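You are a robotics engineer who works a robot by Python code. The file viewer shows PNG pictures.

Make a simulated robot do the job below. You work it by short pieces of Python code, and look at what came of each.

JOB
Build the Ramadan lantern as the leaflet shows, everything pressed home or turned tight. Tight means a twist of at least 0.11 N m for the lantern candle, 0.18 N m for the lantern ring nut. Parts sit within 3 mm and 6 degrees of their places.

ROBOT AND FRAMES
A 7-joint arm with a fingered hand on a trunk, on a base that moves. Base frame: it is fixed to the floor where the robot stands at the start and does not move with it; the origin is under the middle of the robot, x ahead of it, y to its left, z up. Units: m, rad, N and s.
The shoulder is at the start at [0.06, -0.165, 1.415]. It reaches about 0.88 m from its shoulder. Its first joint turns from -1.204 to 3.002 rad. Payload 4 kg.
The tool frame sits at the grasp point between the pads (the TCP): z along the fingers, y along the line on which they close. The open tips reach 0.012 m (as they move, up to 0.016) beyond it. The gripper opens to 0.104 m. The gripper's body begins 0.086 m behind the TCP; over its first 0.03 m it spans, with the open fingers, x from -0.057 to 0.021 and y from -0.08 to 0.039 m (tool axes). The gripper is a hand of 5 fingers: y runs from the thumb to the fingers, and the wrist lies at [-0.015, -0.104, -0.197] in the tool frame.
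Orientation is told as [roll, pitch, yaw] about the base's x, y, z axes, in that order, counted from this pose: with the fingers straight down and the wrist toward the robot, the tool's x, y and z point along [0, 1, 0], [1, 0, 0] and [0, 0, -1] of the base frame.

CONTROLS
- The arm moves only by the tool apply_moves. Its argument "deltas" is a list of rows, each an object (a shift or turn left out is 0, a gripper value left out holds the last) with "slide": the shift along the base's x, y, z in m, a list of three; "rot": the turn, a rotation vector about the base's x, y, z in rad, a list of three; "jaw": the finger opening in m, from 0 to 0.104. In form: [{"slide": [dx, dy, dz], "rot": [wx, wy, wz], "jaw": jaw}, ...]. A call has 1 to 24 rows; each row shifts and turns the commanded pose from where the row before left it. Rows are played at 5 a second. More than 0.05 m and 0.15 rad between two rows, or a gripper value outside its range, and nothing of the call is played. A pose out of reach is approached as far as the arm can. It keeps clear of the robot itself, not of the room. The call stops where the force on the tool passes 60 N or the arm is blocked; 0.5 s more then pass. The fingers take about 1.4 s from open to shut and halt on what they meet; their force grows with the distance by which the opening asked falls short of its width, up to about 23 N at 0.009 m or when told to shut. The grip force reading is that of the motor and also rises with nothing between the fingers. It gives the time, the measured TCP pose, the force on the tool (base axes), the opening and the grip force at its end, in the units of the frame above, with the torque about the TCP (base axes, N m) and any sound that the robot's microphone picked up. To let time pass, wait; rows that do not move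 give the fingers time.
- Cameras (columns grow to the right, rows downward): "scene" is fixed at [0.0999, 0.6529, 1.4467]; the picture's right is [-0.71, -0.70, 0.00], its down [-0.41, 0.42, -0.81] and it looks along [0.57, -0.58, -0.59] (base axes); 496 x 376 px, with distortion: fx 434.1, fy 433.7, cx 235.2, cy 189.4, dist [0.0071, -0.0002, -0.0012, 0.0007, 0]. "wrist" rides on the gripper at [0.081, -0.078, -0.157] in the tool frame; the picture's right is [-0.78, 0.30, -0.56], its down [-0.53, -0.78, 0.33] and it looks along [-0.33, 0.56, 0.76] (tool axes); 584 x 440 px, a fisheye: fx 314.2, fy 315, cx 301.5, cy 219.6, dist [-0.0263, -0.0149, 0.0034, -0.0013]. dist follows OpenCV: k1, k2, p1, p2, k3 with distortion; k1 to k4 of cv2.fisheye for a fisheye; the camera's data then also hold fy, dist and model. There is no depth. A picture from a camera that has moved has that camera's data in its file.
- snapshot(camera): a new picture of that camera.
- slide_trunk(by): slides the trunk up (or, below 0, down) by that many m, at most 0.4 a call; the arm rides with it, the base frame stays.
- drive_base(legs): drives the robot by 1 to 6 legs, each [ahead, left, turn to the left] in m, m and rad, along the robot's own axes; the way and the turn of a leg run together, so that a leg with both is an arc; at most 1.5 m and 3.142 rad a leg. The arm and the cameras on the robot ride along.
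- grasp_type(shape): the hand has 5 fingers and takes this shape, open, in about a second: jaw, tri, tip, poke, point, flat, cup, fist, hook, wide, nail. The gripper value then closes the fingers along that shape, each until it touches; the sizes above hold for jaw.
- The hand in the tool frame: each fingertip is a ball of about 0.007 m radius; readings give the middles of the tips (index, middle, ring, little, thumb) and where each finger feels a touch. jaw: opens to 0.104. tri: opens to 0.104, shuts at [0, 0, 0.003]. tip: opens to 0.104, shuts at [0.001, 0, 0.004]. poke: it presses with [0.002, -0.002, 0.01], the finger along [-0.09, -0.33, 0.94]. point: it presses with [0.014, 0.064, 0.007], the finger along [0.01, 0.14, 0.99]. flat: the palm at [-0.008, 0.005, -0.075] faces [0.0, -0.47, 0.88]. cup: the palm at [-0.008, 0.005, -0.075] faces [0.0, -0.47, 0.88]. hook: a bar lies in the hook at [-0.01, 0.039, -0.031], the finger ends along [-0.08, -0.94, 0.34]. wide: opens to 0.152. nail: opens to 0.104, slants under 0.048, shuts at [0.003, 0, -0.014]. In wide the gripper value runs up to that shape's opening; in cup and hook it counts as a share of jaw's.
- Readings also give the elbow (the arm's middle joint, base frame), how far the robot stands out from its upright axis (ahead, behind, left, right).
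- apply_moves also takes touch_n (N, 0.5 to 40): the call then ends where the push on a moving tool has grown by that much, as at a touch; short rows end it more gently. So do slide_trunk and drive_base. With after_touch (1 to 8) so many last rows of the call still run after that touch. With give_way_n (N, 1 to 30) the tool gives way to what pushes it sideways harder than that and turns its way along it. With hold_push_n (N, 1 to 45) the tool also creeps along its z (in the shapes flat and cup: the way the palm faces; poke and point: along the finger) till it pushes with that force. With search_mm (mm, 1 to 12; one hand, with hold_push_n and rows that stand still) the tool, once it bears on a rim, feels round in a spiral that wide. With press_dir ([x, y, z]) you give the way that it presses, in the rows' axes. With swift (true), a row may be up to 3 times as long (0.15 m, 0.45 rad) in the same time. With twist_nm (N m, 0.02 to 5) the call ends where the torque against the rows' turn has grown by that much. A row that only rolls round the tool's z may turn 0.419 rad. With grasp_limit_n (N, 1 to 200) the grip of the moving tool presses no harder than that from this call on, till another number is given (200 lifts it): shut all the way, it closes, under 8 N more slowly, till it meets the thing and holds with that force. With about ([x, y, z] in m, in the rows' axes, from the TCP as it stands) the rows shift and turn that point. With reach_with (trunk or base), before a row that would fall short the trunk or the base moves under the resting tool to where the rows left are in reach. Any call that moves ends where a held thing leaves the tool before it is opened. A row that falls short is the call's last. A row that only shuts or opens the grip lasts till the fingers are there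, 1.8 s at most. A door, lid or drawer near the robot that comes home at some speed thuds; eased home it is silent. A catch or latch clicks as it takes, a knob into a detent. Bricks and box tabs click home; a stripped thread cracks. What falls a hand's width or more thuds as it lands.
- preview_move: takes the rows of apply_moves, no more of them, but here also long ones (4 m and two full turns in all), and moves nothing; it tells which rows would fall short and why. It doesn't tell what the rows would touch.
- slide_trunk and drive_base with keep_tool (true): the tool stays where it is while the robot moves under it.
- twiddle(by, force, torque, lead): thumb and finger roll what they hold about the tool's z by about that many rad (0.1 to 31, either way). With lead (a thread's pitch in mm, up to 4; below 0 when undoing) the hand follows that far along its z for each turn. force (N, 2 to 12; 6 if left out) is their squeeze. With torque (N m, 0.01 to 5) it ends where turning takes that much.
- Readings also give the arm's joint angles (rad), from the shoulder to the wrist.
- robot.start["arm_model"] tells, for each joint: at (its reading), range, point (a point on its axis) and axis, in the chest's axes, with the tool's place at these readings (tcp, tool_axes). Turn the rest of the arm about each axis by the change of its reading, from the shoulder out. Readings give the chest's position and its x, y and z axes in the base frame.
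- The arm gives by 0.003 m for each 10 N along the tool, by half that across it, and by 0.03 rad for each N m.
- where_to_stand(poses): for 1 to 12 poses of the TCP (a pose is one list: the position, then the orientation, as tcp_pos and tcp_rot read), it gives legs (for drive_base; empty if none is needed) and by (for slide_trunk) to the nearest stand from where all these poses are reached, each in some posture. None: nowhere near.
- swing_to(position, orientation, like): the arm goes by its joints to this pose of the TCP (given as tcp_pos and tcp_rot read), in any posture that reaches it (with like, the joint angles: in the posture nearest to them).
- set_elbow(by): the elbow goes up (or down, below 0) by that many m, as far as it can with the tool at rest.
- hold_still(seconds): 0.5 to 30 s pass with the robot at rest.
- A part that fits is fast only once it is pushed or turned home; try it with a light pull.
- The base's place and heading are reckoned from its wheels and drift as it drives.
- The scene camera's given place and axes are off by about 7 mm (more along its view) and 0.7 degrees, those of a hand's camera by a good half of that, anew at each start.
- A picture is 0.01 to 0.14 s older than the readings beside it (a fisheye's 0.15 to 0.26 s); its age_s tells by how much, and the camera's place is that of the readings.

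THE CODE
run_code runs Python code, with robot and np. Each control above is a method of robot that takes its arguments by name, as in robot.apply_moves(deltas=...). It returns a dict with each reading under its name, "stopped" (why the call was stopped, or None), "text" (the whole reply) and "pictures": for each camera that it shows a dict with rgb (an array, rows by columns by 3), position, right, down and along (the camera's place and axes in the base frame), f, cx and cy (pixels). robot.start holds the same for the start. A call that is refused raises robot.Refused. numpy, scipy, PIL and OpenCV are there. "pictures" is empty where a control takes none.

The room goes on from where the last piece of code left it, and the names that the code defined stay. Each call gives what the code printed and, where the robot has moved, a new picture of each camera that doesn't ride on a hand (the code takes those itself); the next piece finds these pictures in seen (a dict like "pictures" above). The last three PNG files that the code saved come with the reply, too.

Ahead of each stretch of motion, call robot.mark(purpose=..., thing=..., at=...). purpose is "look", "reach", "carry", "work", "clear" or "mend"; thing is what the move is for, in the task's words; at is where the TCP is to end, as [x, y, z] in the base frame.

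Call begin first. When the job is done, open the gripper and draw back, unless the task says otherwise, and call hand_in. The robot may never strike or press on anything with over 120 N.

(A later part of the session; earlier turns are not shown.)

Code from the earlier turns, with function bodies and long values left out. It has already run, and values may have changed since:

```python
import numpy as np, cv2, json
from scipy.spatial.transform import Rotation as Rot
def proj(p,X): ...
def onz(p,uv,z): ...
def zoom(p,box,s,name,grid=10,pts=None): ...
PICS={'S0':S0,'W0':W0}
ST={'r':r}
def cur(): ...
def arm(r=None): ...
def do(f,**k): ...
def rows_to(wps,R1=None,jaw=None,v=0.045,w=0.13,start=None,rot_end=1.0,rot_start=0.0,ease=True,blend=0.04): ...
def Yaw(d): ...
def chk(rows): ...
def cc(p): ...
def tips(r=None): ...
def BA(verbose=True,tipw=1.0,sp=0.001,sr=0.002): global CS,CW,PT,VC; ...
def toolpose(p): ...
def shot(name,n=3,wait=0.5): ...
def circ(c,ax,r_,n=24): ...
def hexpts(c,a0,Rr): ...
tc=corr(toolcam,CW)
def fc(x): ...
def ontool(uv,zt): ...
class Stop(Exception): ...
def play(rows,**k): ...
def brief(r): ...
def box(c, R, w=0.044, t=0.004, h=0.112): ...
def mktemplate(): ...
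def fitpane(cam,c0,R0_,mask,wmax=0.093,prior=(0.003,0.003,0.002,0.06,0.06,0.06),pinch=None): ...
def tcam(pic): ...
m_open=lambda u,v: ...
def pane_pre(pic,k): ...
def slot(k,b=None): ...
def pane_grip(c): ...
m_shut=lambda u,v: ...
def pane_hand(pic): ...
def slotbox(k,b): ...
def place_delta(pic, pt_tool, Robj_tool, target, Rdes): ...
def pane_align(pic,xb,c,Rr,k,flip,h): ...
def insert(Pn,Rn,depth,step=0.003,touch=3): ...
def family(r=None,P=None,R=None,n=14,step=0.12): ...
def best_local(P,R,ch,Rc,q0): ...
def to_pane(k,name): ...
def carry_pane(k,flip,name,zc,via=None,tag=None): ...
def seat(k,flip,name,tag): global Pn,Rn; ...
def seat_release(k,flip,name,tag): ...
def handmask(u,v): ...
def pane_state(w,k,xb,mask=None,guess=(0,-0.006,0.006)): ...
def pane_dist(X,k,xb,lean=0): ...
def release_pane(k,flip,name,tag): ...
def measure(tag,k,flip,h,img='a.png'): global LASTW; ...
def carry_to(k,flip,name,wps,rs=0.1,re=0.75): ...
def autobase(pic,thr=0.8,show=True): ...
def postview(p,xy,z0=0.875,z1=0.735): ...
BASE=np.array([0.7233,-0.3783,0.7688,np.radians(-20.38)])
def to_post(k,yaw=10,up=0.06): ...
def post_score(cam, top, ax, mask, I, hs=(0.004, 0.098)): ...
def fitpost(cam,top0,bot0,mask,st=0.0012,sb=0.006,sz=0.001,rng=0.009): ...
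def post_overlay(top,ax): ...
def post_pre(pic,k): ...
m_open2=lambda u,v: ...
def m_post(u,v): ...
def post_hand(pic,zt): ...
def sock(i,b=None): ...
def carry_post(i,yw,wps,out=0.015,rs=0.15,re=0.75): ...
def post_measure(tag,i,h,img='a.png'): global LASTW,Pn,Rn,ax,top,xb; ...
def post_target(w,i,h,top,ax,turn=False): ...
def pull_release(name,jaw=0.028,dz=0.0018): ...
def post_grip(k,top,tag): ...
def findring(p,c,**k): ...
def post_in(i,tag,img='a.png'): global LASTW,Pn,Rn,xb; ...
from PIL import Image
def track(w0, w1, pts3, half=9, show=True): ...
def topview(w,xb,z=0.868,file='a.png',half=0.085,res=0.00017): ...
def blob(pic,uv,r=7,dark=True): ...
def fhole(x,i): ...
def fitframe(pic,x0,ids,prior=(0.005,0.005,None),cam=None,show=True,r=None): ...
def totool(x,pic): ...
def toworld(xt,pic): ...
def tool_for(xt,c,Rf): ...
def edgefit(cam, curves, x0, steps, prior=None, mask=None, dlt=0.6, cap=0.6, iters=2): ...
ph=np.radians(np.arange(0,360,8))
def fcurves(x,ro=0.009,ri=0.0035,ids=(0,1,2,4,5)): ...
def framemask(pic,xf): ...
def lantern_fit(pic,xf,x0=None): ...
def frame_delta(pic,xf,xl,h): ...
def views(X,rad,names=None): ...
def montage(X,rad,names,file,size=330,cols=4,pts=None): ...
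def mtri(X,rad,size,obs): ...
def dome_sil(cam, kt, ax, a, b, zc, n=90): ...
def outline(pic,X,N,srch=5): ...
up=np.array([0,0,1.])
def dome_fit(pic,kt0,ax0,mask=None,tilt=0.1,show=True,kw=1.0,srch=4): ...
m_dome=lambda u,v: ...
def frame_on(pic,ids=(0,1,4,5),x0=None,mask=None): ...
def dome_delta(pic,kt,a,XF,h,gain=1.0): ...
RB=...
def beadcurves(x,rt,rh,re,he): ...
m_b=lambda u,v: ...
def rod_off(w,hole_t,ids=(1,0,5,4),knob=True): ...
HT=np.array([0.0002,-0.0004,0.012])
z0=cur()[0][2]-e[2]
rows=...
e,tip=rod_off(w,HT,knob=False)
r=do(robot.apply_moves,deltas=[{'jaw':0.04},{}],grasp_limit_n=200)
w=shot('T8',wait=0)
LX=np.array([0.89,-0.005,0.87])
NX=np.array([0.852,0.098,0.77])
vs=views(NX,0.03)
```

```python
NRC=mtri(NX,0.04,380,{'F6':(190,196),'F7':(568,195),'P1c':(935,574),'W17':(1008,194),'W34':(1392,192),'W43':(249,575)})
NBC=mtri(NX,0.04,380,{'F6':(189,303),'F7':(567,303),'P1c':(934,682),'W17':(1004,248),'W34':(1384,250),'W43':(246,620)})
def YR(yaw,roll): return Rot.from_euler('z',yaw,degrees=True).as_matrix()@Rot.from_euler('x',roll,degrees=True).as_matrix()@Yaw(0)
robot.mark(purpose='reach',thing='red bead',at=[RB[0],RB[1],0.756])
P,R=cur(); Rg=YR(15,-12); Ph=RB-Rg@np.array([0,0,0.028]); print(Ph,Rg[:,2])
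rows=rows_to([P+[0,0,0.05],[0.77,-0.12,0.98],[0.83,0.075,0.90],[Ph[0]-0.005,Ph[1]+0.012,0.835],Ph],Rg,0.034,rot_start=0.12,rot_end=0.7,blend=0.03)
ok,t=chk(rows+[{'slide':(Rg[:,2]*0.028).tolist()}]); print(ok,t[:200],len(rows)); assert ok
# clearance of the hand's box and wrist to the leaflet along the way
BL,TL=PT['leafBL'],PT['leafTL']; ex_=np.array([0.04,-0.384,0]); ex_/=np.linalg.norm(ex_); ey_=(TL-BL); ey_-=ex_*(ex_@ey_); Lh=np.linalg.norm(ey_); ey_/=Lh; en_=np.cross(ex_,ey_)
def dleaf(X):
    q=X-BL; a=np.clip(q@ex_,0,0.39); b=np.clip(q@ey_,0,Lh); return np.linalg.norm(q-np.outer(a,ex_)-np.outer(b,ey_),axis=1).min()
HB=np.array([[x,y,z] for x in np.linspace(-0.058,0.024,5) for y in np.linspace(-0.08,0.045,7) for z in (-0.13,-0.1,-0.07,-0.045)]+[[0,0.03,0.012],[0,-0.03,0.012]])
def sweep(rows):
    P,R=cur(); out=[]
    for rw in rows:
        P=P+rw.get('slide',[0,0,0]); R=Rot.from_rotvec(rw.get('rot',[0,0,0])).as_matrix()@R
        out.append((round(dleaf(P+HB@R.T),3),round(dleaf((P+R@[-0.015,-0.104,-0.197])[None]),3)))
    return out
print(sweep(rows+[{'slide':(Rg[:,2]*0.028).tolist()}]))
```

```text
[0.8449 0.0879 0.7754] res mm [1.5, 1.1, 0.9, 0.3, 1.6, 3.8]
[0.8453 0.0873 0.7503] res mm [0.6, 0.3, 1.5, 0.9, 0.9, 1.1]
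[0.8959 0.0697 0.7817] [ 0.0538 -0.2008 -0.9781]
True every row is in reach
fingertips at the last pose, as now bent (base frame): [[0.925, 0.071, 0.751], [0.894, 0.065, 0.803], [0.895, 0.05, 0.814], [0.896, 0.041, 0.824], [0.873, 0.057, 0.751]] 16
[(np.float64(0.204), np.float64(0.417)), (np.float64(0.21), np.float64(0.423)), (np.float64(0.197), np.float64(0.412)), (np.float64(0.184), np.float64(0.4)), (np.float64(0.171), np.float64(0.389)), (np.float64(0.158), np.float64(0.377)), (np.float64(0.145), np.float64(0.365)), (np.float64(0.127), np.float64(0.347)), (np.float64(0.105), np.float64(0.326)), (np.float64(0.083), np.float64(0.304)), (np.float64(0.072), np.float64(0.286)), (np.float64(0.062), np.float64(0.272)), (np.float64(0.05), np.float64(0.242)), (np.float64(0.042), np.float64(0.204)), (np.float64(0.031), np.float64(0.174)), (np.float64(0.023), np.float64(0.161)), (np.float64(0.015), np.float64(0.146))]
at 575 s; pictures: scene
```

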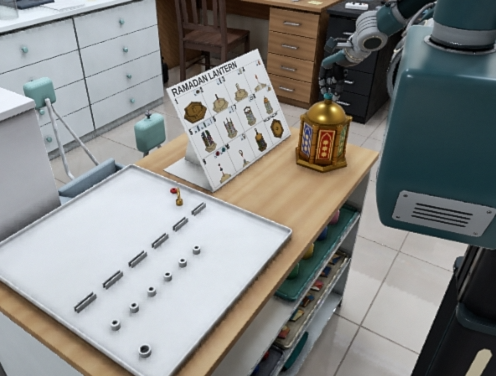

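```python
W_=np.array([0,-0.104,-0.197]); K_=np.array([0,0.025,-0.085]); nrm=np.array([0,0.655,-0.755])
HB=np.array([W_+(K_-W_)*t+nrm*o+[x,0,0] for t in np.linspace(0.15,1,10) for o in (-0.025,0,0.025) for x in (-0.058,0.024)]+[[-0.055,y,z] for y in (-0.015,0.02,0.045) for z in (-0.1,-0.07,-0.05)])
TH=np.array([[0,-0.024,0.003],[0,-0.03,-0.008],[0,-0.036,-0.02],[0,-0.042,-0.035],[0,-0.048,-0.05],[0,-0.05,-0.07]]); THr=np.array([0.009,0.009,0.01,0.011,0.013,0.018])
e_=np.array([np.cos(np.radians(-32)),np.sin(np.radians(-32)),0]); RING=NRC+0.0165*(np.outer(np.cos(ph),e_)+np.outer(np.sin(ph),up))
for yw in (10,20,30,40):
    for rl in (-10,-15,-20):
        Rg=YR(yw,rl); P_=RB+[0,0,0.002]
        dn=min((np.linalg.norm(RING-(P_+Rg@t),axis=1).min()-r_-0.003) for t,r_ in zip(TH,THr))
        print(yw,rl,'leaflet %.3f nut %.3f'%(dleaf(P_+HB@Rg.T),dn))
```

```text
10 -10 leaflet 0.028 nut 0.005
10 -15 leaflet 0.035 nut 0.002
10 -20 leaflet 0.041 nut -0.001
20 -10 leaflet 0.024 nut 0.011
20 -15 leaflet 0.033 nut 0.009
20 -20 leaflet 0.042 nut 0.006
30 -10 leaflet 0.021 nut 0.018
30 -15 leaflet 0.030 nut 0.016
30 -20 leaflet 0.039 nut 0.013
40 -10 leaflet 0.016 nut 0.024
40 -15 leaflet 0.025 nut 0.022
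40 -20 leaflet 0.036 nut 0.020
at 575 s; pictures: none, as the robot has not moved
```

```python
P,R=cur(); Rg=YR(33,-16); Ph=RB+np.array([0,0,0.024]); print(Ph,Rg[:,2])
rows=rows_to([P+[0,0,0.05],[0.77,-0.12,0.98],[0.85,0.075,0.90],[Ph[0]-0.003,Ph[1]+0.004,0.835],Ph],Rg,0.032,rot_start=0.12,rot_end=0.7,blend=0.03)
ok,t=chk(rows+[{'slide':[0,0,-0.023]}]); print(ok,t[:200],len(rows)); assert ok
sw=sweep(rows+[{'slide':[0,0,-0.023]}]); print([float(a) for a,b in sw]); assert min(a for a,b in sw)>0.025
play(rows); arm()
w=shot('R1'); tips(); c=cc(w)
zoom(w,(160,200,360,420),5,'a.png',grid=10,pts=np.vstack([proj(c,circ(RB,up,0.004,12)),proj(c,circ(RB-up*0.005,up,0.010,30)),proj(c,RING[::2])]))
```

```text
[0.8974 0.0641 0.7783] [ 0.1501 -0.2312 -0.9613]
True every row is in reach
fingertips at the last pose, as now bent (base frame): [[0.922, 0.079, 0.752], [0.893, 0.067, 0.804], [0.898, 0.054, 0.816], [0.901, 0.046, 0.826], [0.877, 0.049, 0.753]] 16
[0.243, 0.249, 0.234, 0.217, 0.2, 0.183, 0.167, 0.144, 0.117, 0.091, 0.066, 0.064, 0.06, 0.036, 0.034, 0.033, 0.031]
t 579.3 pos [0.8968, 0.0661, 0.7789] rot [-16.    0.2  33.2] F [0.3, 0.2, 0.7] T [-0.01, -0.05, -0.01] gap 0.0329 ff 0.2
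   q [0.604, 0.806, -0.852, 1.517, 0.436, -0.967, 0.449] elb [0.5814, -0.2013, 1.0183] chest [0.23, 0.0765, 1.216]
   tips [[0.0003, 0.023, 0.0045], [-0.0091, -0.0036, -0.0482], [-0.0257, -0.0069, -0.055], [-0.0364, -0.0078, -0.062], [-0.0001, -0.0243, 0.0023]]
at 580 s; pictures: scene, a.png
```

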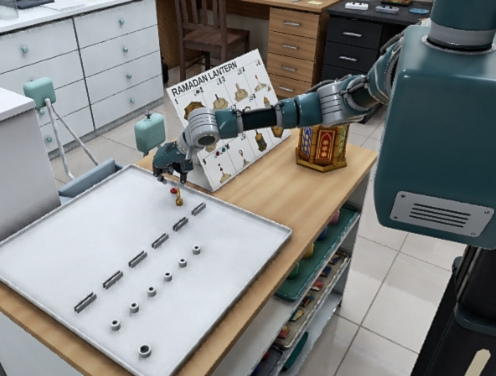

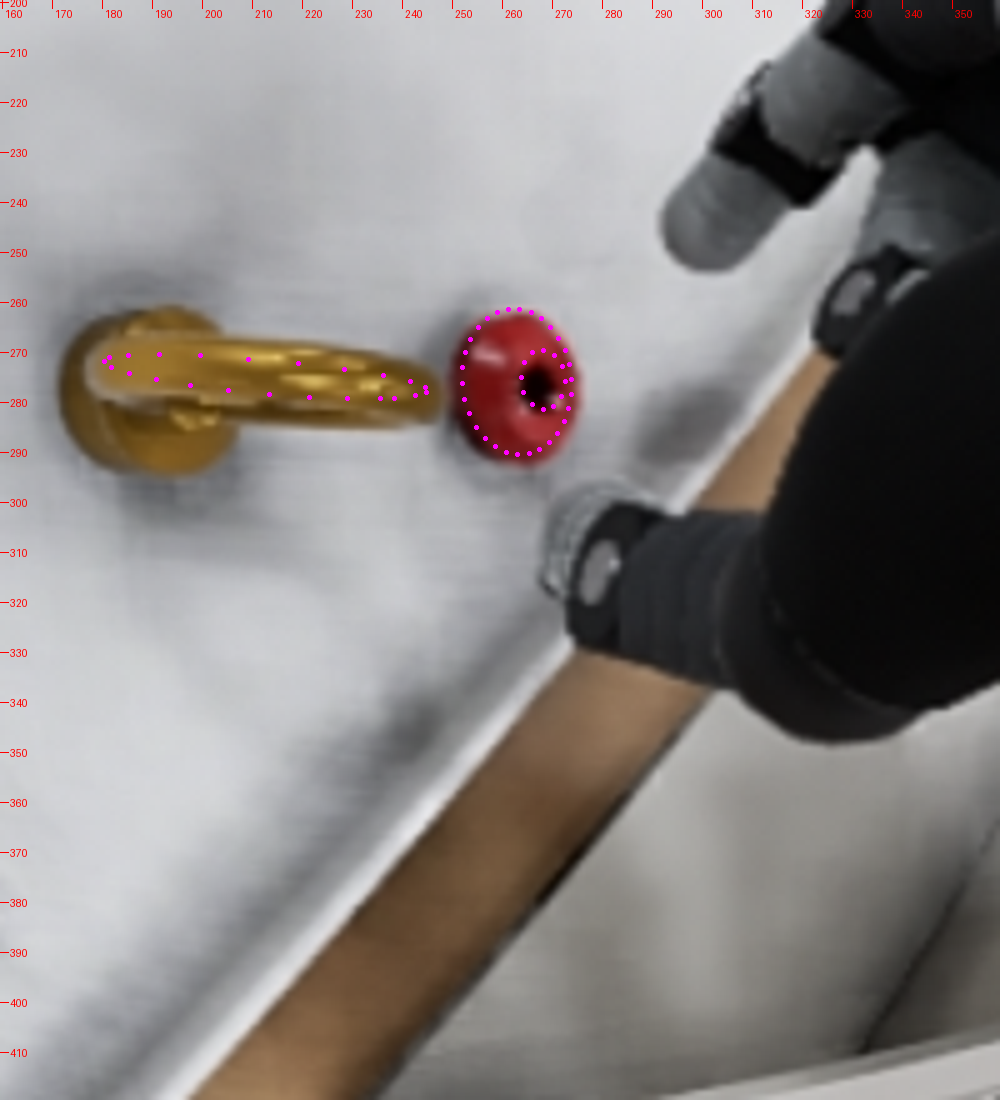

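```python
w=PICS['R1']; c=cc(w)
for z in (0.75,0.756): print([onz(c,np.array(u,float),z).round(4) for u in ((293,300),(246,359),(198,415))])
uv=blob(w,[267,276],r=6); X=onz(c,uv,0.7543); Pp,Rq=toolpose(w); print(uv,X,Rq.T@(X-Pp))
P,R=cur()
# middle of the tips (tool 0,-0.0005,0.0035) over the bead's axis, 8 mm above the tray
mid=Pp+Rq@np.array([0.0002,-0.0005,0.0035]); d=np.r_[X[:2],0.7444+0.0085]-mid; print(d)
rows=[{'slide':(d*[0.6,0.6,0.3]).tolist(),'jaw':0.029},{'slide':(d*[0.4,0.4,0.3]).tolist()},{'slide':(d*[0,0,0.25]).tolist()}]+[{'slide':[0,0,-0.0015]}]*6
r=do(robot.apply_moves,deltas=rows,touch_n=1.5); tips()
w=shot('R2'); c=cc(w); Pp,Rq=toolpose(w); uv=blob(w,proj(c,X),r=7); X2=onz(c,uv,0.7543); t=Rq.T@(X2-Pp); print(uv,X2,t,ST['r']['mean force'])
print('bead axis - middle of tips',X2-(Pp+Rq@((w['tips'][0]+w['tips'][4])/2)))
zoom(w,(240,220,360,330),9,'a.png',grid=10,pts=np.vstack([proj(c,circ(X2,up,0.004,12)),proj(c,circ(X2-up*0.005,up,0.0105,30))]))
```

```text
[array([0.9146, 0.0356, 0.75  ]), array([0.8562, 0.0232, 0.75  ]), array([0.8071, 0.0133, 0.75  ])]
[array([0.9089, 0.0387, 0.756 ]), array([0.8528, 0.0268, 0.756 ]), array([0.8055, 0.0172, 0.756 ])]
[267.0443 276.8516] [0.896  0.0637 0.7543] [ 0.0063 -0.0017  0.0234]
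[-0.0012 -0.0004 -0.0222]
t 582.0 pos [0.8976, 0.0643, 0.7574] rot [-16.    0.2  33.2] F [0.2, -0.2, 0.0] T [0.01, 0.0, -0.04] gap 0.0302 ff 0.1
   > stopped in row 8: the force on the tool changed by as much as was asked; the commanded pose now lies on the row's line, as far along as the tool got
   tips [[0.0001, 0.0206, 0.0036], [-0.0091, -0.0036, -0.0482], [-0.0257, -0.0069, -0.055], [-0.0364, -0.0078, -0.062], [-0.0005, -0.0224, 0.0031]]
[289.9848 273.0174] [0.8978 0.0638 0.7543] [ 0.0008 -0.0003  0.0034] [-0.64, -0.19, 0.41]
bead axis - middle of tips [-0.      0.0011 -0.0003]
at 582 s; pictures: scene, a.png
```

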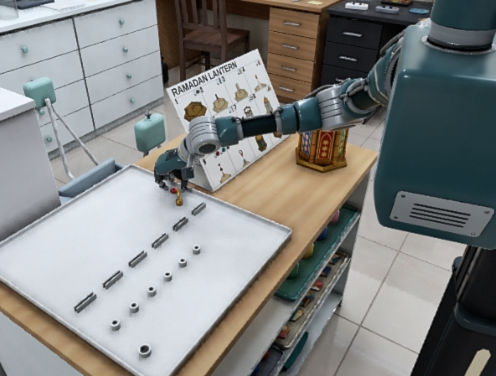

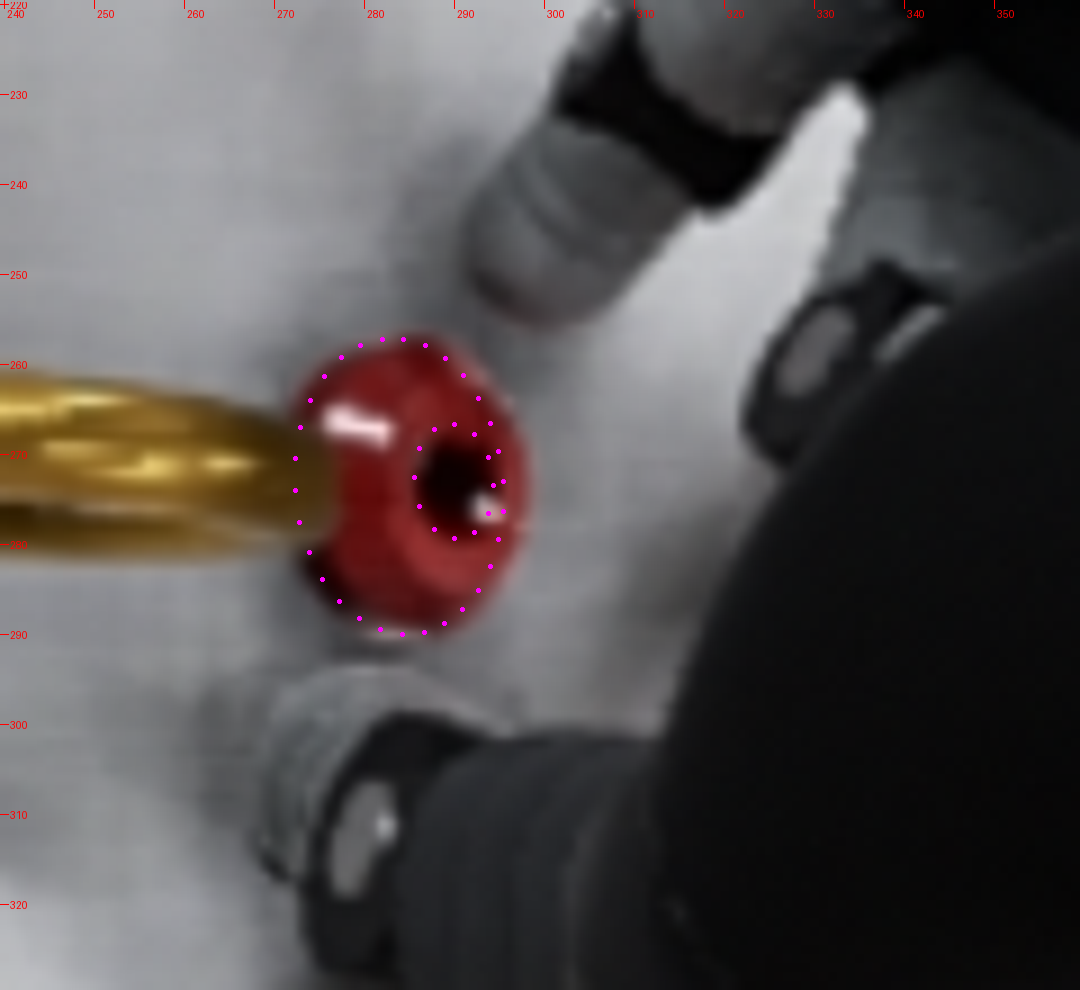

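```python
r=do(robot.apply_moves,deltas=[{'slide':[-0.0002,0.0005,-0.0014],'jaw':0.025},{'jaw':0.006},{},{},{}],grasp_limit_n=5); tips()
w=shot('R3',wait=0); zoom(w,(250,235,330,320),9,'a.png')
```

```text
t 584.1 pos [0.8975, 0.0644, 0.7578] rot [-16.    0.1  33.2] F [-0.1, 1.3, 1.8] T [-0.02, 0.02, 0.02] gap 0.021 ff 5.2
   > mean force: [-0.53, 0.1, 3.13]
   > touch: [[0.001, 0.0099, 0.0041], -, -, -, [0.0012, -0.0147, 0.0067]]
   tips [[0.001, 0.0138, 0.003], [-0.0086, -0.0031, -0.057], [-0.0243, -0.0054, -0.064], [-0.0361, -0.006, -0.0691], [-0.0005, -0.0172, 0.0017]]
at 584 s; pictures: scene, a.png
```

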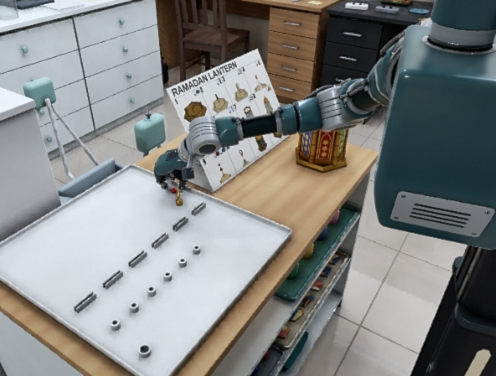

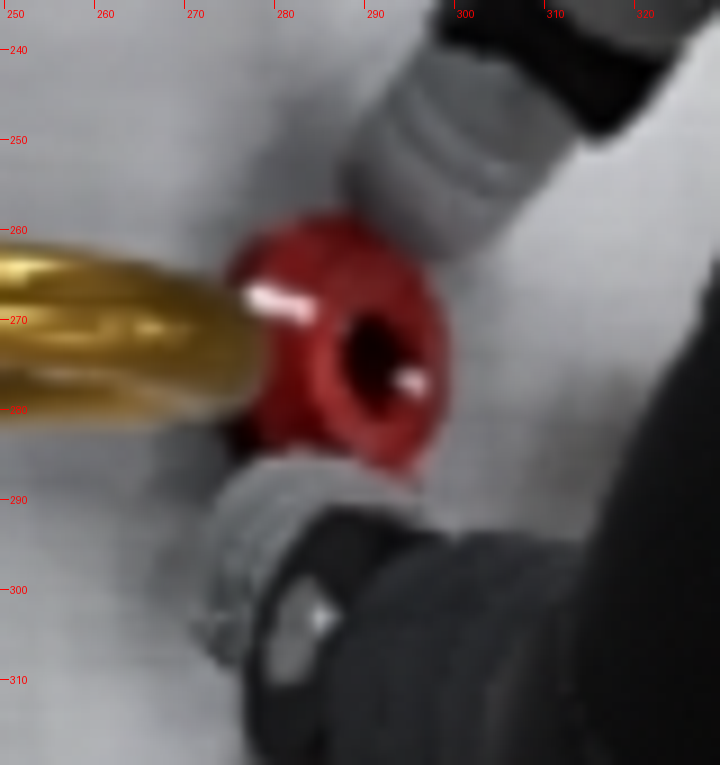

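```python
robot.mark(purpose='carry',thing='red bead',at=[BASE[0],BASE[1],0.962])
r=do(robot.apply_moves,deltas=[{'slide':[0,0,0.003]},{'slide':[0,0,0.004]}]); tips()
w=shot('R4'); tips()
a=zoom(PICS['R3'],(250,235,330,320),7,'a.png'); b=zoom(w,(250,235,330,320),7,'a.png')
Image.fromarray(np.hstack([np.array(a),np.array(b)])).save('a.png')
```

```text
t 585.0 pos [0.8981, 0.0641, 0.7632] rot [-16.    0.2  33.2] F [-1.0, -0.2, -1.0] T [-0.03, -0.04, -0.01] gap 0.0206 ff 2.5
   > touch: [[0.0023, 0.0088, 0.0026], -, -, -, [-0.0014, -0.0099, 0.0023]]
   tips [[0.0007, 0.0154, 0.003], [-0.0086, -0.0035, -0.0543], [-0.0249, -0.0045, -0.0621], [-0.0372, -0.0067, -0.0679], [-0.0005, -0.0172, 0.0017]]
   tips [[0.0007, 0.0154, 0.003], [-0.0093, -0.0027, -0.0541], [-0.0247, -0.0063, -0.0608], [-0.0375, -0.0072, -0.0655], [-0.0005, -0.0172, 0.0017]]
at 585 s; pictures: scene, a.png
```

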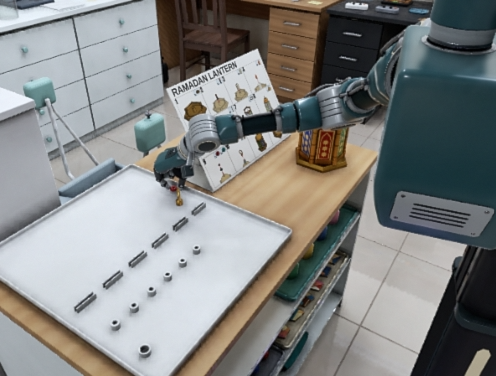

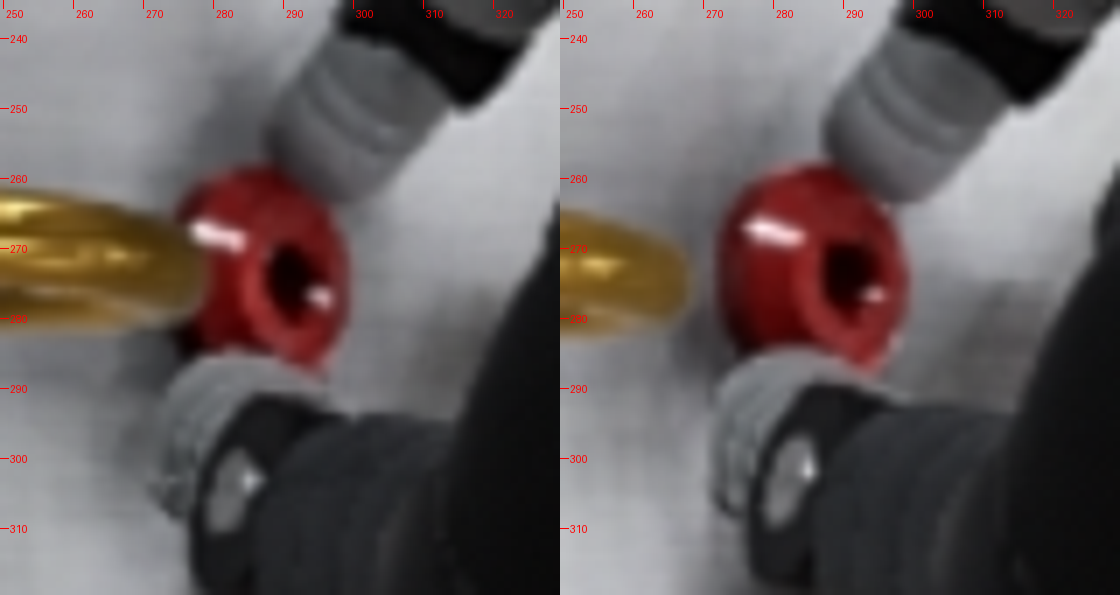

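```python
w=shot('R5',wait=2.0); print(ST['r']['finger_force'],ST['r']['finger_gap'],[l for l in ST['r']['text'].split('\n') if l.startswith('touch')]); tips()
print([blob(PICS[k],[291,274],r=6) for k in ('R3','R4','R5')])
a=zoom(PICS['R4'],(260,245,320,305),10,'a.png'); b=zoom(w,(260,245,320,305),10,'a.png')
Image.fromarray(np.hstack([np.array(a),np.array(b)])).save('a.png')
```

```text
2.7 0.0208 ['touch: [[0.0015, 0.0083, 0.0034], -, -, -, [-0.001, -0.0102, 0.0037]]']
   tips [[0.0007, 0.0154, 0.003], [-0.0093, -0.0027, -0.0541], [-0.0247, -0.0063, -0.0608], [-0.0375, -0.0072, -0.0655], [-0.0005, -0.0172, 0.0017]]
[array([291.2521, 274.3327]), array([290.7085, 273.5333]), array([290.5426, 273.7094])]
at 587 s; pictures: scene, a.png
```

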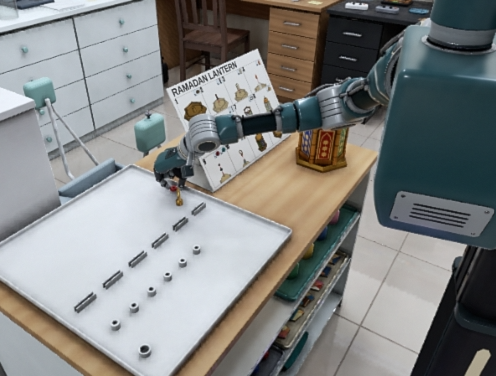

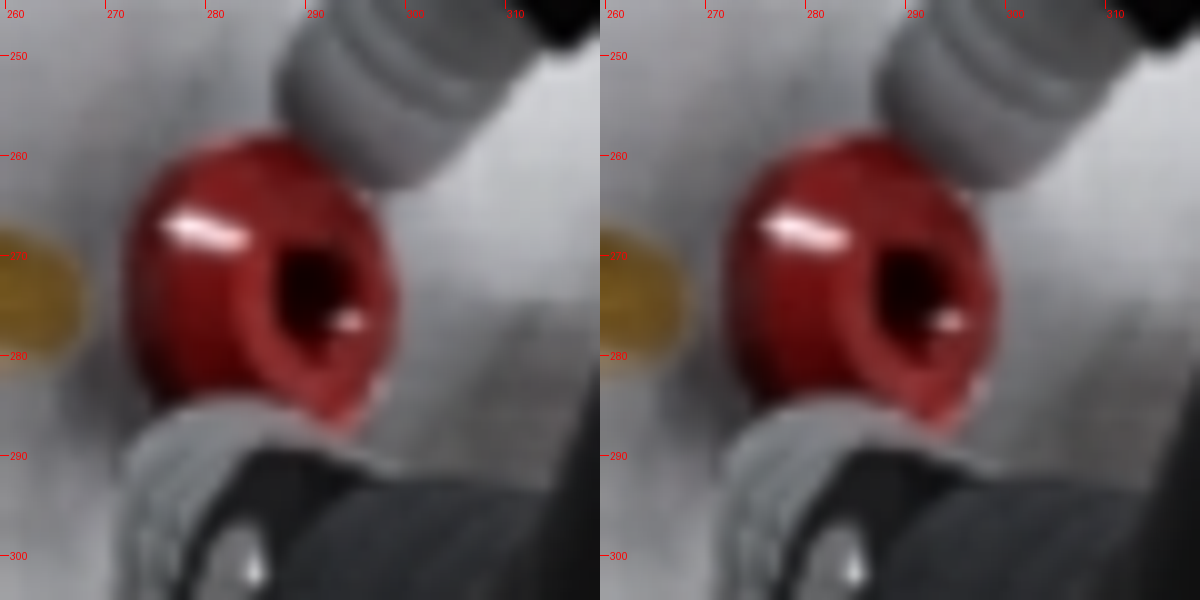

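```python
Pp,Rq=toolpose(PICS['R3']); AXR=Rq.T@[0,0,-1.]; print(AXR)
def ray_y(uv,y):
    o=np.array(tc['position']); d=ontool(np.array(uv,float),0.0)-o; return o+d*(y-o[1])/d[1]
rt=ray_y([290.9,274.0],-0.0009); print(rt)
HT=rt+AXR*0.0095
P,R=cur(); Re=YR(-20,-16); Pe=np.r_[BASE[:2],0.9685+0.013]-Re@HT
rows=rows_to([P+[-0.004,0.004,0.055],[0.85,0.075,0.91],[0.77,-0.12,1.0],Pe+[0.005,0.03,0.012],Pe],Re,None,rot_start=0.25,rot_end=0.9,blend=0.03,v=0.035)
ok,t=chk(rows); print(ok,t[:200],len(rows)); assert ok
sw=sweep(rows); print([float(a) for a,b in sw]); assert min(a for a,b in sw)>0.025
play(rows); arm()
w=shot('R6'); tips(); c=cc(w); print(blob(w,[291,274],r=6))
zoom(w,(110,200,340,400),5,'a.png',grid=10,pts=np.vstack([proj(c,circ(np.r_[BASE[:2],0.9495],up,0.011,24)),proj(c,circ(np.r_[BASE[:2],0.9665],up,0.003,10)),proj(c,hexpts(np.r_[BASE[:2],0.881],BASE[3],0.066))]))
```

```text
[ 0.2781 -0.0001  0.9605]
[ 0.0003 -0.0009  0.0028]
True every row is in reach
fingertips at the last pose, as now bent (base frame): [[0.738, -0.383, 0.989], [0.723, -0.37, 1.047], [0.716, -0.382, 1.058], [0.711, -0.391, 1.067], [0.708, -0.372, 0.991]] 20
[0.035, 0.033, 0.041, 0.059, 0.071, 0.065, 0.073, 0.093, 0.115, 0.136, 0.158, 0.176, 0.188, 0.2, 0.209, 0.215, 0.222, 0.229, 0.234, 0.235]
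t 592.6 pos [0.7235, -0.3791, 0.9918] rot [-16.3   0.1 -19.9] F [-2.0, 0.7, 0.4] T [0.01, 0.03, 0.0] gap 0.0183 ff 2.5
   > touch: [[0.0011, 0.0086, 0.003], -, -, -, [-0.0009, -0.0117, 0.0027]]
   q [0.565, 2.197, -1.183, 2.021, 0.96, -0.709, 1.175] elb [0.3824, -0.3457, 1.3749] chest [0.2283, 0.0754, 1.2155]
   tips [[0.002, 0.0137, 0.0037], [-0.0086, -0.0026, -0.0546], [-0.0256, -0.0055, -0.062], [-0.0375, -0.0072, -0.0655], [-0.0002, -0.0173, 0.0034]]
[290.5103 274.3916]
at 593 s; pictures: scene, a.png
```

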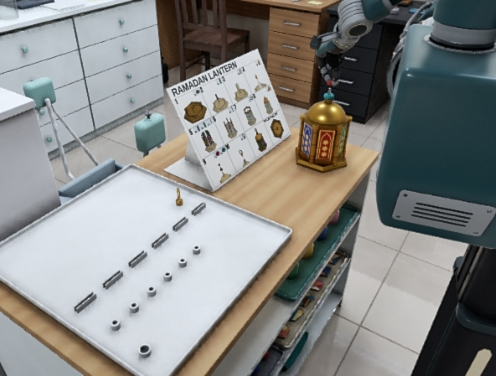

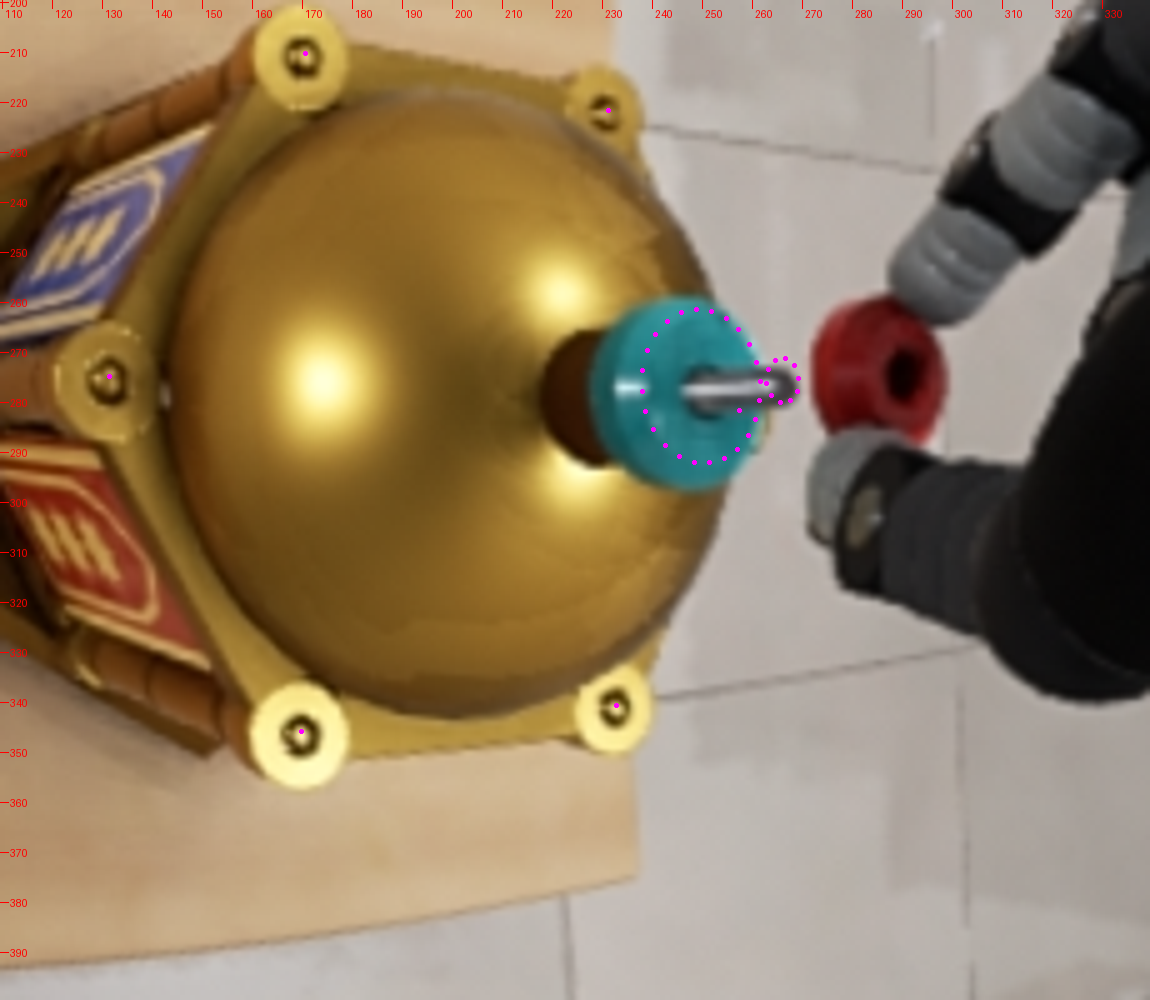

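```python
w=PICS['R6']; c=cc(w)
rt=ray_y([290.7,274.5],-0.0014); HT=rt+AXR*0.0095; print(rt)
e,tip=rod_off(w,HT,ids=(2,1,0,5,4),knob=False); print(tip)
f1=np.cross([0,1,0],AXR); Nn=np.outer(np.cos(ph),f1)+np.outer(np.sin(ph),[0,1,0])
zoom(w,(235,250,305,300),16,'a.png',grid=5,pts=np.vstack([proj(c,circ(tip-up*0.019,up,0.003,12)),proj(c,circ(tip-up*0.002,up,0.003,12)),proj(c,tip[None]),proj(tc,rt+Nn[::2]*0.007),proj(tc,rt+AXR*0.00475+Nn[::2]*0.0105),proj(tc,HT[None])]))
```

```text
[ 0.0004 -0.0014  0.0025]
frame [ 0.7227 -0.3781  0.8809] [ -0.01  -0.01 -20.18] 0.653
hole bottom - rod top [0.     0.0001 0.0122]
[ 0.7227 -0.3781  0.9679]
at 593 s; pictures: a.png
```

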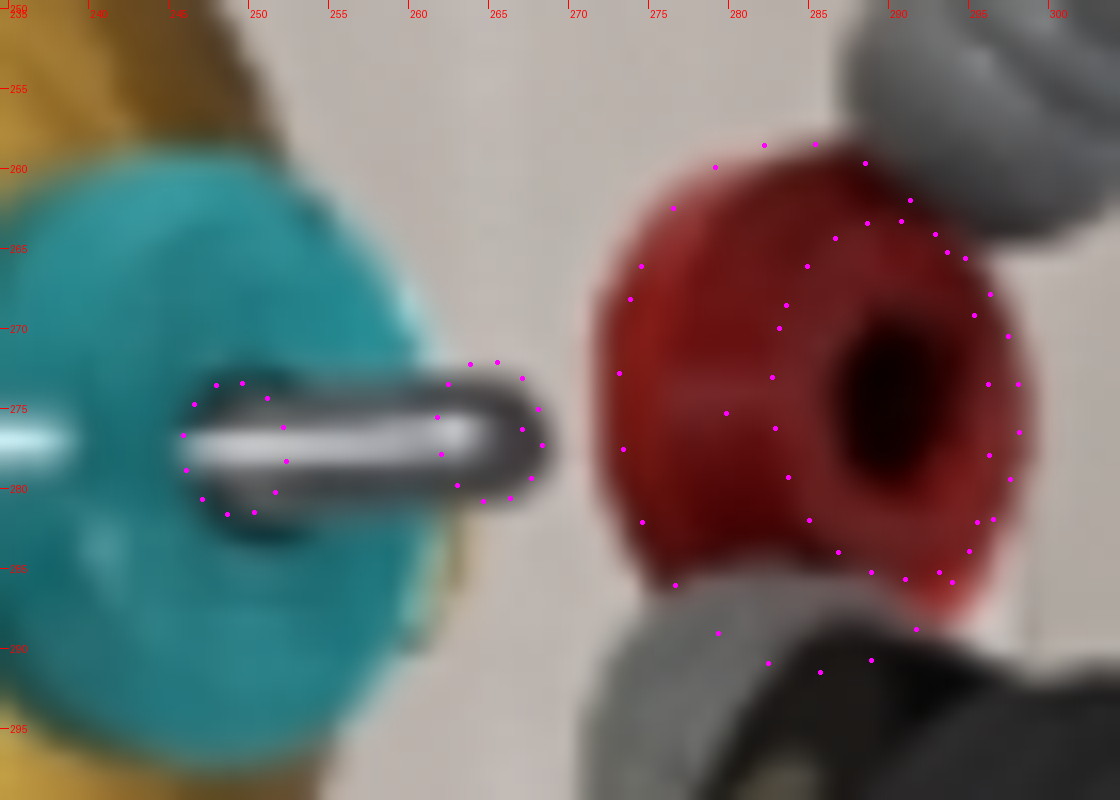

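```python
r=do(robot.apply_moves,deltas=[{'slide':[0,0,-0.005]},{'slide':[0,0,-0.004]}])
w=shot('R7'); e,tip=rod_off(w,HT,ids=(2,1,0,5,4),knob=False)
assert np.linalg.norm(e[:2])<0.002
z0=cur()[0][2]-e[2]
rows=[{'slide':[-e[0]*0.8,-e[1]*0.8,-0.001]},{'slide':[0,0,-0.002]},{'slide':[0,0,-0.002]}]+[{'slide':[0,0,-0.003]}]*4+[{'slide':[0,0,-0.002]}]*4
r=do(robot.apply_moves,deltas=rows,touch_n=2.0); print('depth',z0-r['tcp_pos'][2])
w=shot('R8'); print(ST['r']['mean force']); e,tip=rod_off(w,HT,ids=(2,1,0,5,4),knob=False); c=cc(w)
zoom(w,(240,235,340,320),10,'a.png',grid=10)
```

```text
t 593.9 pos [0.7243, -0.3786, 0.9832] rot [-16.3   0.1 -19.9] F [-0.4, 0.0, 0.9] T [0.0, 0.01, 0.02] gap 0.0183 ff 3.6
   > touch: [[0.0018, 0.0087, 0.0033], -, -, -, [-0.0018, -0.0116, 0.003]]
frame [ 0.7234 -0.3784  0.881 ] [ -0.03  -0.03 -20.06] 0.654
hole bottom - rod top [-0.0004  0.0004  0.0029]
t 597.1 pos [0.7241, -0.3781, 0.9629] rot [-16.3  -0.1 -19.9] F [-1.3, -0.2, 1.6] T [0.02, 0.0, 0.01] gap 0.0187 ff 3.0
   > touch: [[0.0006, 0.0078, 0.0024], -, -, -, [-0.0015, -0.0108, 0.0034]]
   > stopped in row 11: the force on the tool changed by as much as was asked; the commanded pose now lies on the row's line, as far along as the tool got
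depth 0.017386965166451773
[-0.23, -0.27, 2.01]
frame [ 0.7226 -0.3782  0.8812] [ -0.02  -0.02 -20.15] 0.644
hole bottom - rod top [-0.0003  0.0005 -0.0176]
at 598 s; pictures: scene, a.png
```

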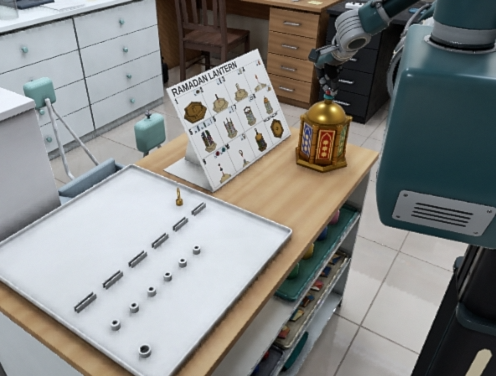

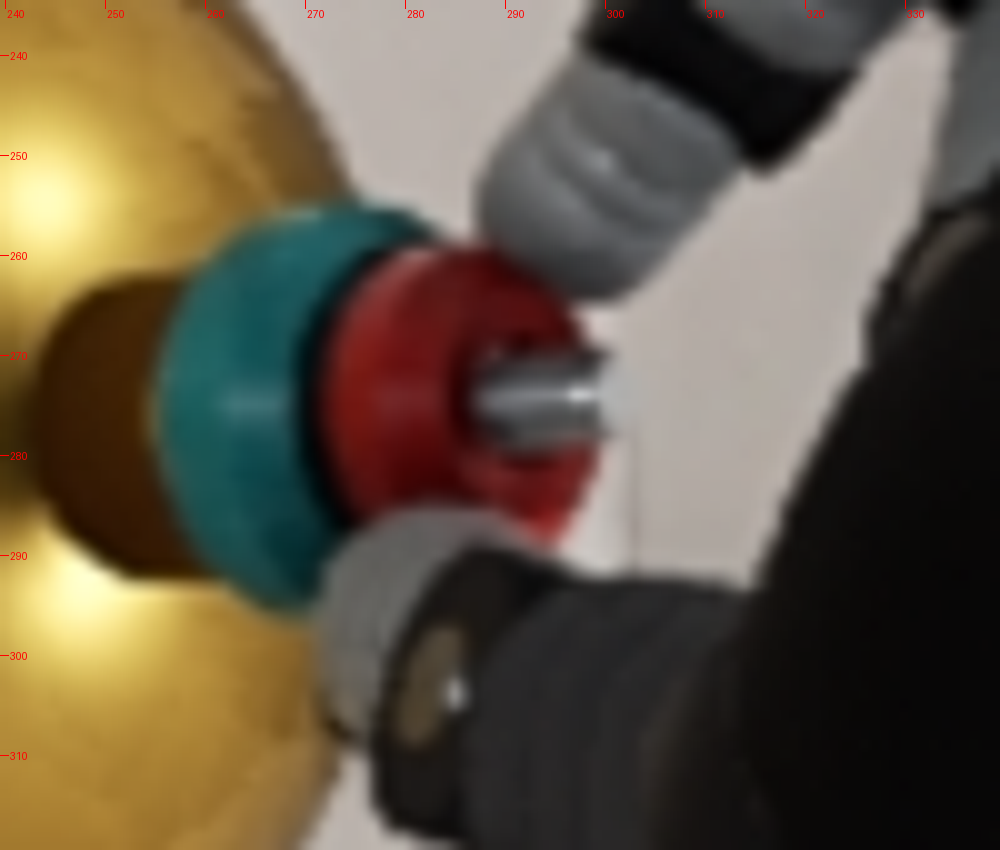

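```python
robot.mark(purpose='clear',thing='red bead',at=(cur()[0]+[0,0,0.04]).tolist())
r=do(robot.apply_moves,deltas=[{'jaw':0.034},{}],grasp_limit_n=200)
w=shot('R9',wait=0); zoom(w,(240,235,340,320),8,'a.png',grid=10)
P,R=cur()
def prev_turn(y0,y1,z=1.0,n=12):
    rows=[{'slide':(np.r_[BASE[:2],z]-P).tolist(),'rot':Rot.from_matrix(Yaw(y0)@R.T).as_rotvec().tolist()}]+[{'rot':[0,0,np.radians(y1-y0)/n]}]*n
    t=robot.preview_move(deltas=rows)['text']; print(y0,y1,t[:420].replace('\n',' | '))
prev_turn(-20,100); prev_turn(-20,-260); prev_turn(40,-140); prev_turn(10,-170)
print([ (j['range']) for j in robot.start['arm_model']['joints']] if 'joints' in robot.start['arm_model'] else robot.start['arm_model'])
```

```text
t 599.3 pos [0.7241, -0.3782, 0.9625] rot [-16.3   0.1 -19.9] F [0.3, -0.3, 0.2] T [0.0, -0.03, 0.02] gap 0.0344 ff 0.1
   > mean force: [0.12, 0.03, 0.46]
-20 100 every row is in reach | fingertips at the last pose, as now bent (base frame): [[0.719, -0.355, 0.997], [0.732, -0.381, 1.049], [0.749, -0.38, 1.058], [0.76, -0.379, 1.063], [0.728, -0.403, 0.998]]
-20 -260 would fall short: row 11, 12, 13 (row 11: joint 5, 7 at its end (1 is at the shoulder); short by 0.002 m and 0.297 rad; another posture of the arm reaches the last pose; with reach_with the robot looks for a place from which the rows are in reach) | fingertips at the last pose, as now bent (base frame): [[0.719, -0.355, 0.997], [0.732, -0.381, 1.049], [0.749, -0.38, 1.058], [0.76, -0.379, 1.063], [0.728, -0.403, 0.998]
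40 -140 every row is in reach | fingertips at the last pose, as now bent (base frame): [[0.706, -0.393, 0.997], [0.721, -0.369, 1.049], [0.712, -0.355, 1.058], [0.706, -0.345, 1.063], [0.743, -0.362, 0.998]]
10 -170 every row is in reach | fingertips at the last pose, as now bent (base frame): [[0.701, -0.383, 0.997], [0.726, -0.369, 1.049], [0.725, -0.352, 1.058], [0.724, -0.341, 1.063], [0.748, -0.374, 0.998]]
{'at': [-0.1131, -0.19076, -1.38614, 1.63136, 2.36248, 1.62281, -1.87797], 'range': [[-1.15192, 2.96706], [-0.40143, 2.56563], [-2.56563, 2.56563], [0.03491, 2.51327], [-2.86234, 2.86234], [-2.00713, 2.00713], [-3.00197, 3.00197]], 'point': [[0.0597, -0.0951, -0.0001], [0.0597, -0.1651, -0.0001], [0.0485, -0.1457, -0.0996], [0.0262, -0.0813, -0.3285], [0.0457, 0.0212, -0.3249], [0.0914, 0.2283, -0.2763], [0.1245, 0.2283, -0.3202]], 'axis': [[0.0, -1.0, -0.0001], [-0.9936, 0.0, 0.1127], [-0.1107, 0.1897, -0.9756], [0.9728, -0.1803, -0.1454], [0.2098, 0.9519, 0.2233], [-0.7612, 0.3024, -0.5738], [0.6019, 0.0, -0.7985]], 'slides': [False, False, False, False, False, False, False], 'tcp': [0.1958, 0.2433, -0.4736], 'tool_axes': [[0.0001, 1.0, 0.0], [1.0, -0.0001, 0.0002], [0.0002, 0.0, -1.0]]}
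at 599 s; pictures: scene, a.png
```

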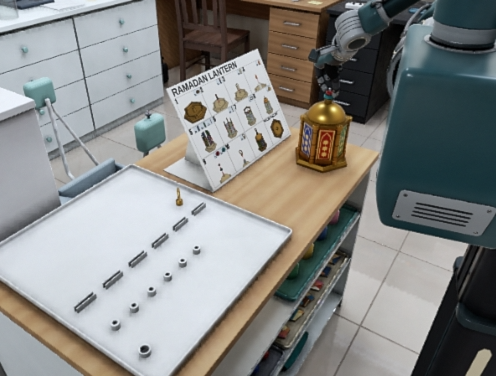

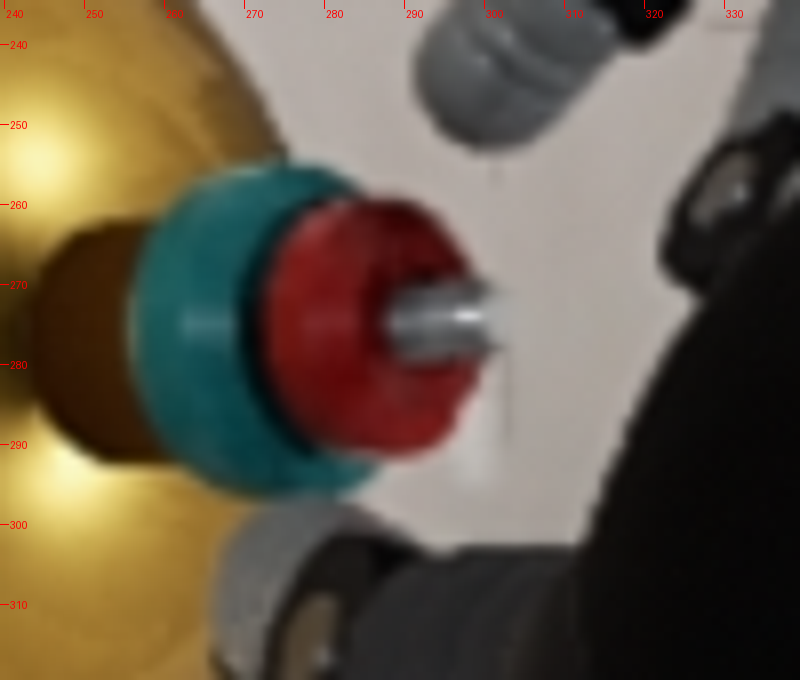

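```python
robot.mark(purpose='reach',thing='ring nut',at=[0.845,0.0877,0.779])
P,R=cur(); Rg=Yaw(-32); Ph=np.array([0.845,0.0877,0.812])
rows=rows_to([P+[0,0,0.035],[0.77,-0.12,0.97],[0.82,0.085,0.885],[Ph[0],Ph[1],0.845],Ph],Rg,0.056,rot_start=0.12,rot_end=0.7,blend=0.03)
ok,t=chk(rows+[{'slide':[0,0,-0.034]}]); print(ok,t[:200],len(rows)); assert ok
sw=sweep(rows+[{'slide':[0,0,-0.034]}]); print([float(a) for a,b in sw]); assert min(a for a,b in sw)>0.025
play(rows); arm()
w=shot('N1'); tips(); c=cc(w)
zoom(w,(220,220,340,330),9,'a.png',grid=10,pts=np.vstack([proj(c,RING[::2]),proj(c,circ(np.r_[NBC[:2],0.7565],up,0.009,20))]))
```

```text
True every row is in reach
fingertips at the last pose, as now bent (base frame): [[0.865, 0.077, 0.775], [0.837, 0.083, 0.827], [0.827, 0.07, 0.836], [0.82, 0.061, 0.842], [0.824, 0.101, 0.776]] 15
[0.23, 0.226, 0.215, 0.205, 0.195, 0.184, 0.174, 0.159, 0.142, 0.125, 0.11, 0.1, 0.077, 0.048, 0.039, 0.03]
t 603.5 pos [0.8454, 0.0873, 0.8119] rot [  0.1  -0.2 -32. ] F [-0.4, -0.4, 0.2] T [-0.03, 0.02, -0.02] gap 0.0538 ff 0.0
   q [0.716, 0.688, -0.967, 1.632, 0.3, -1.67, 1.684] elb [0.6064, -0.1578, 1.0197] chest [0.23, 0.0766, 1.2152]
   tips [[-0.0004, 0.0352, 0.0045], [-0.0077, -0.0048, -0.0487], [-0.0251, -0.0065, -0.0551], [-0.0365, -0.0076, -0.0614], [-0.0002, -0.0361, 0.0023]]
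at 604 s; pictures: scene, a.png
```

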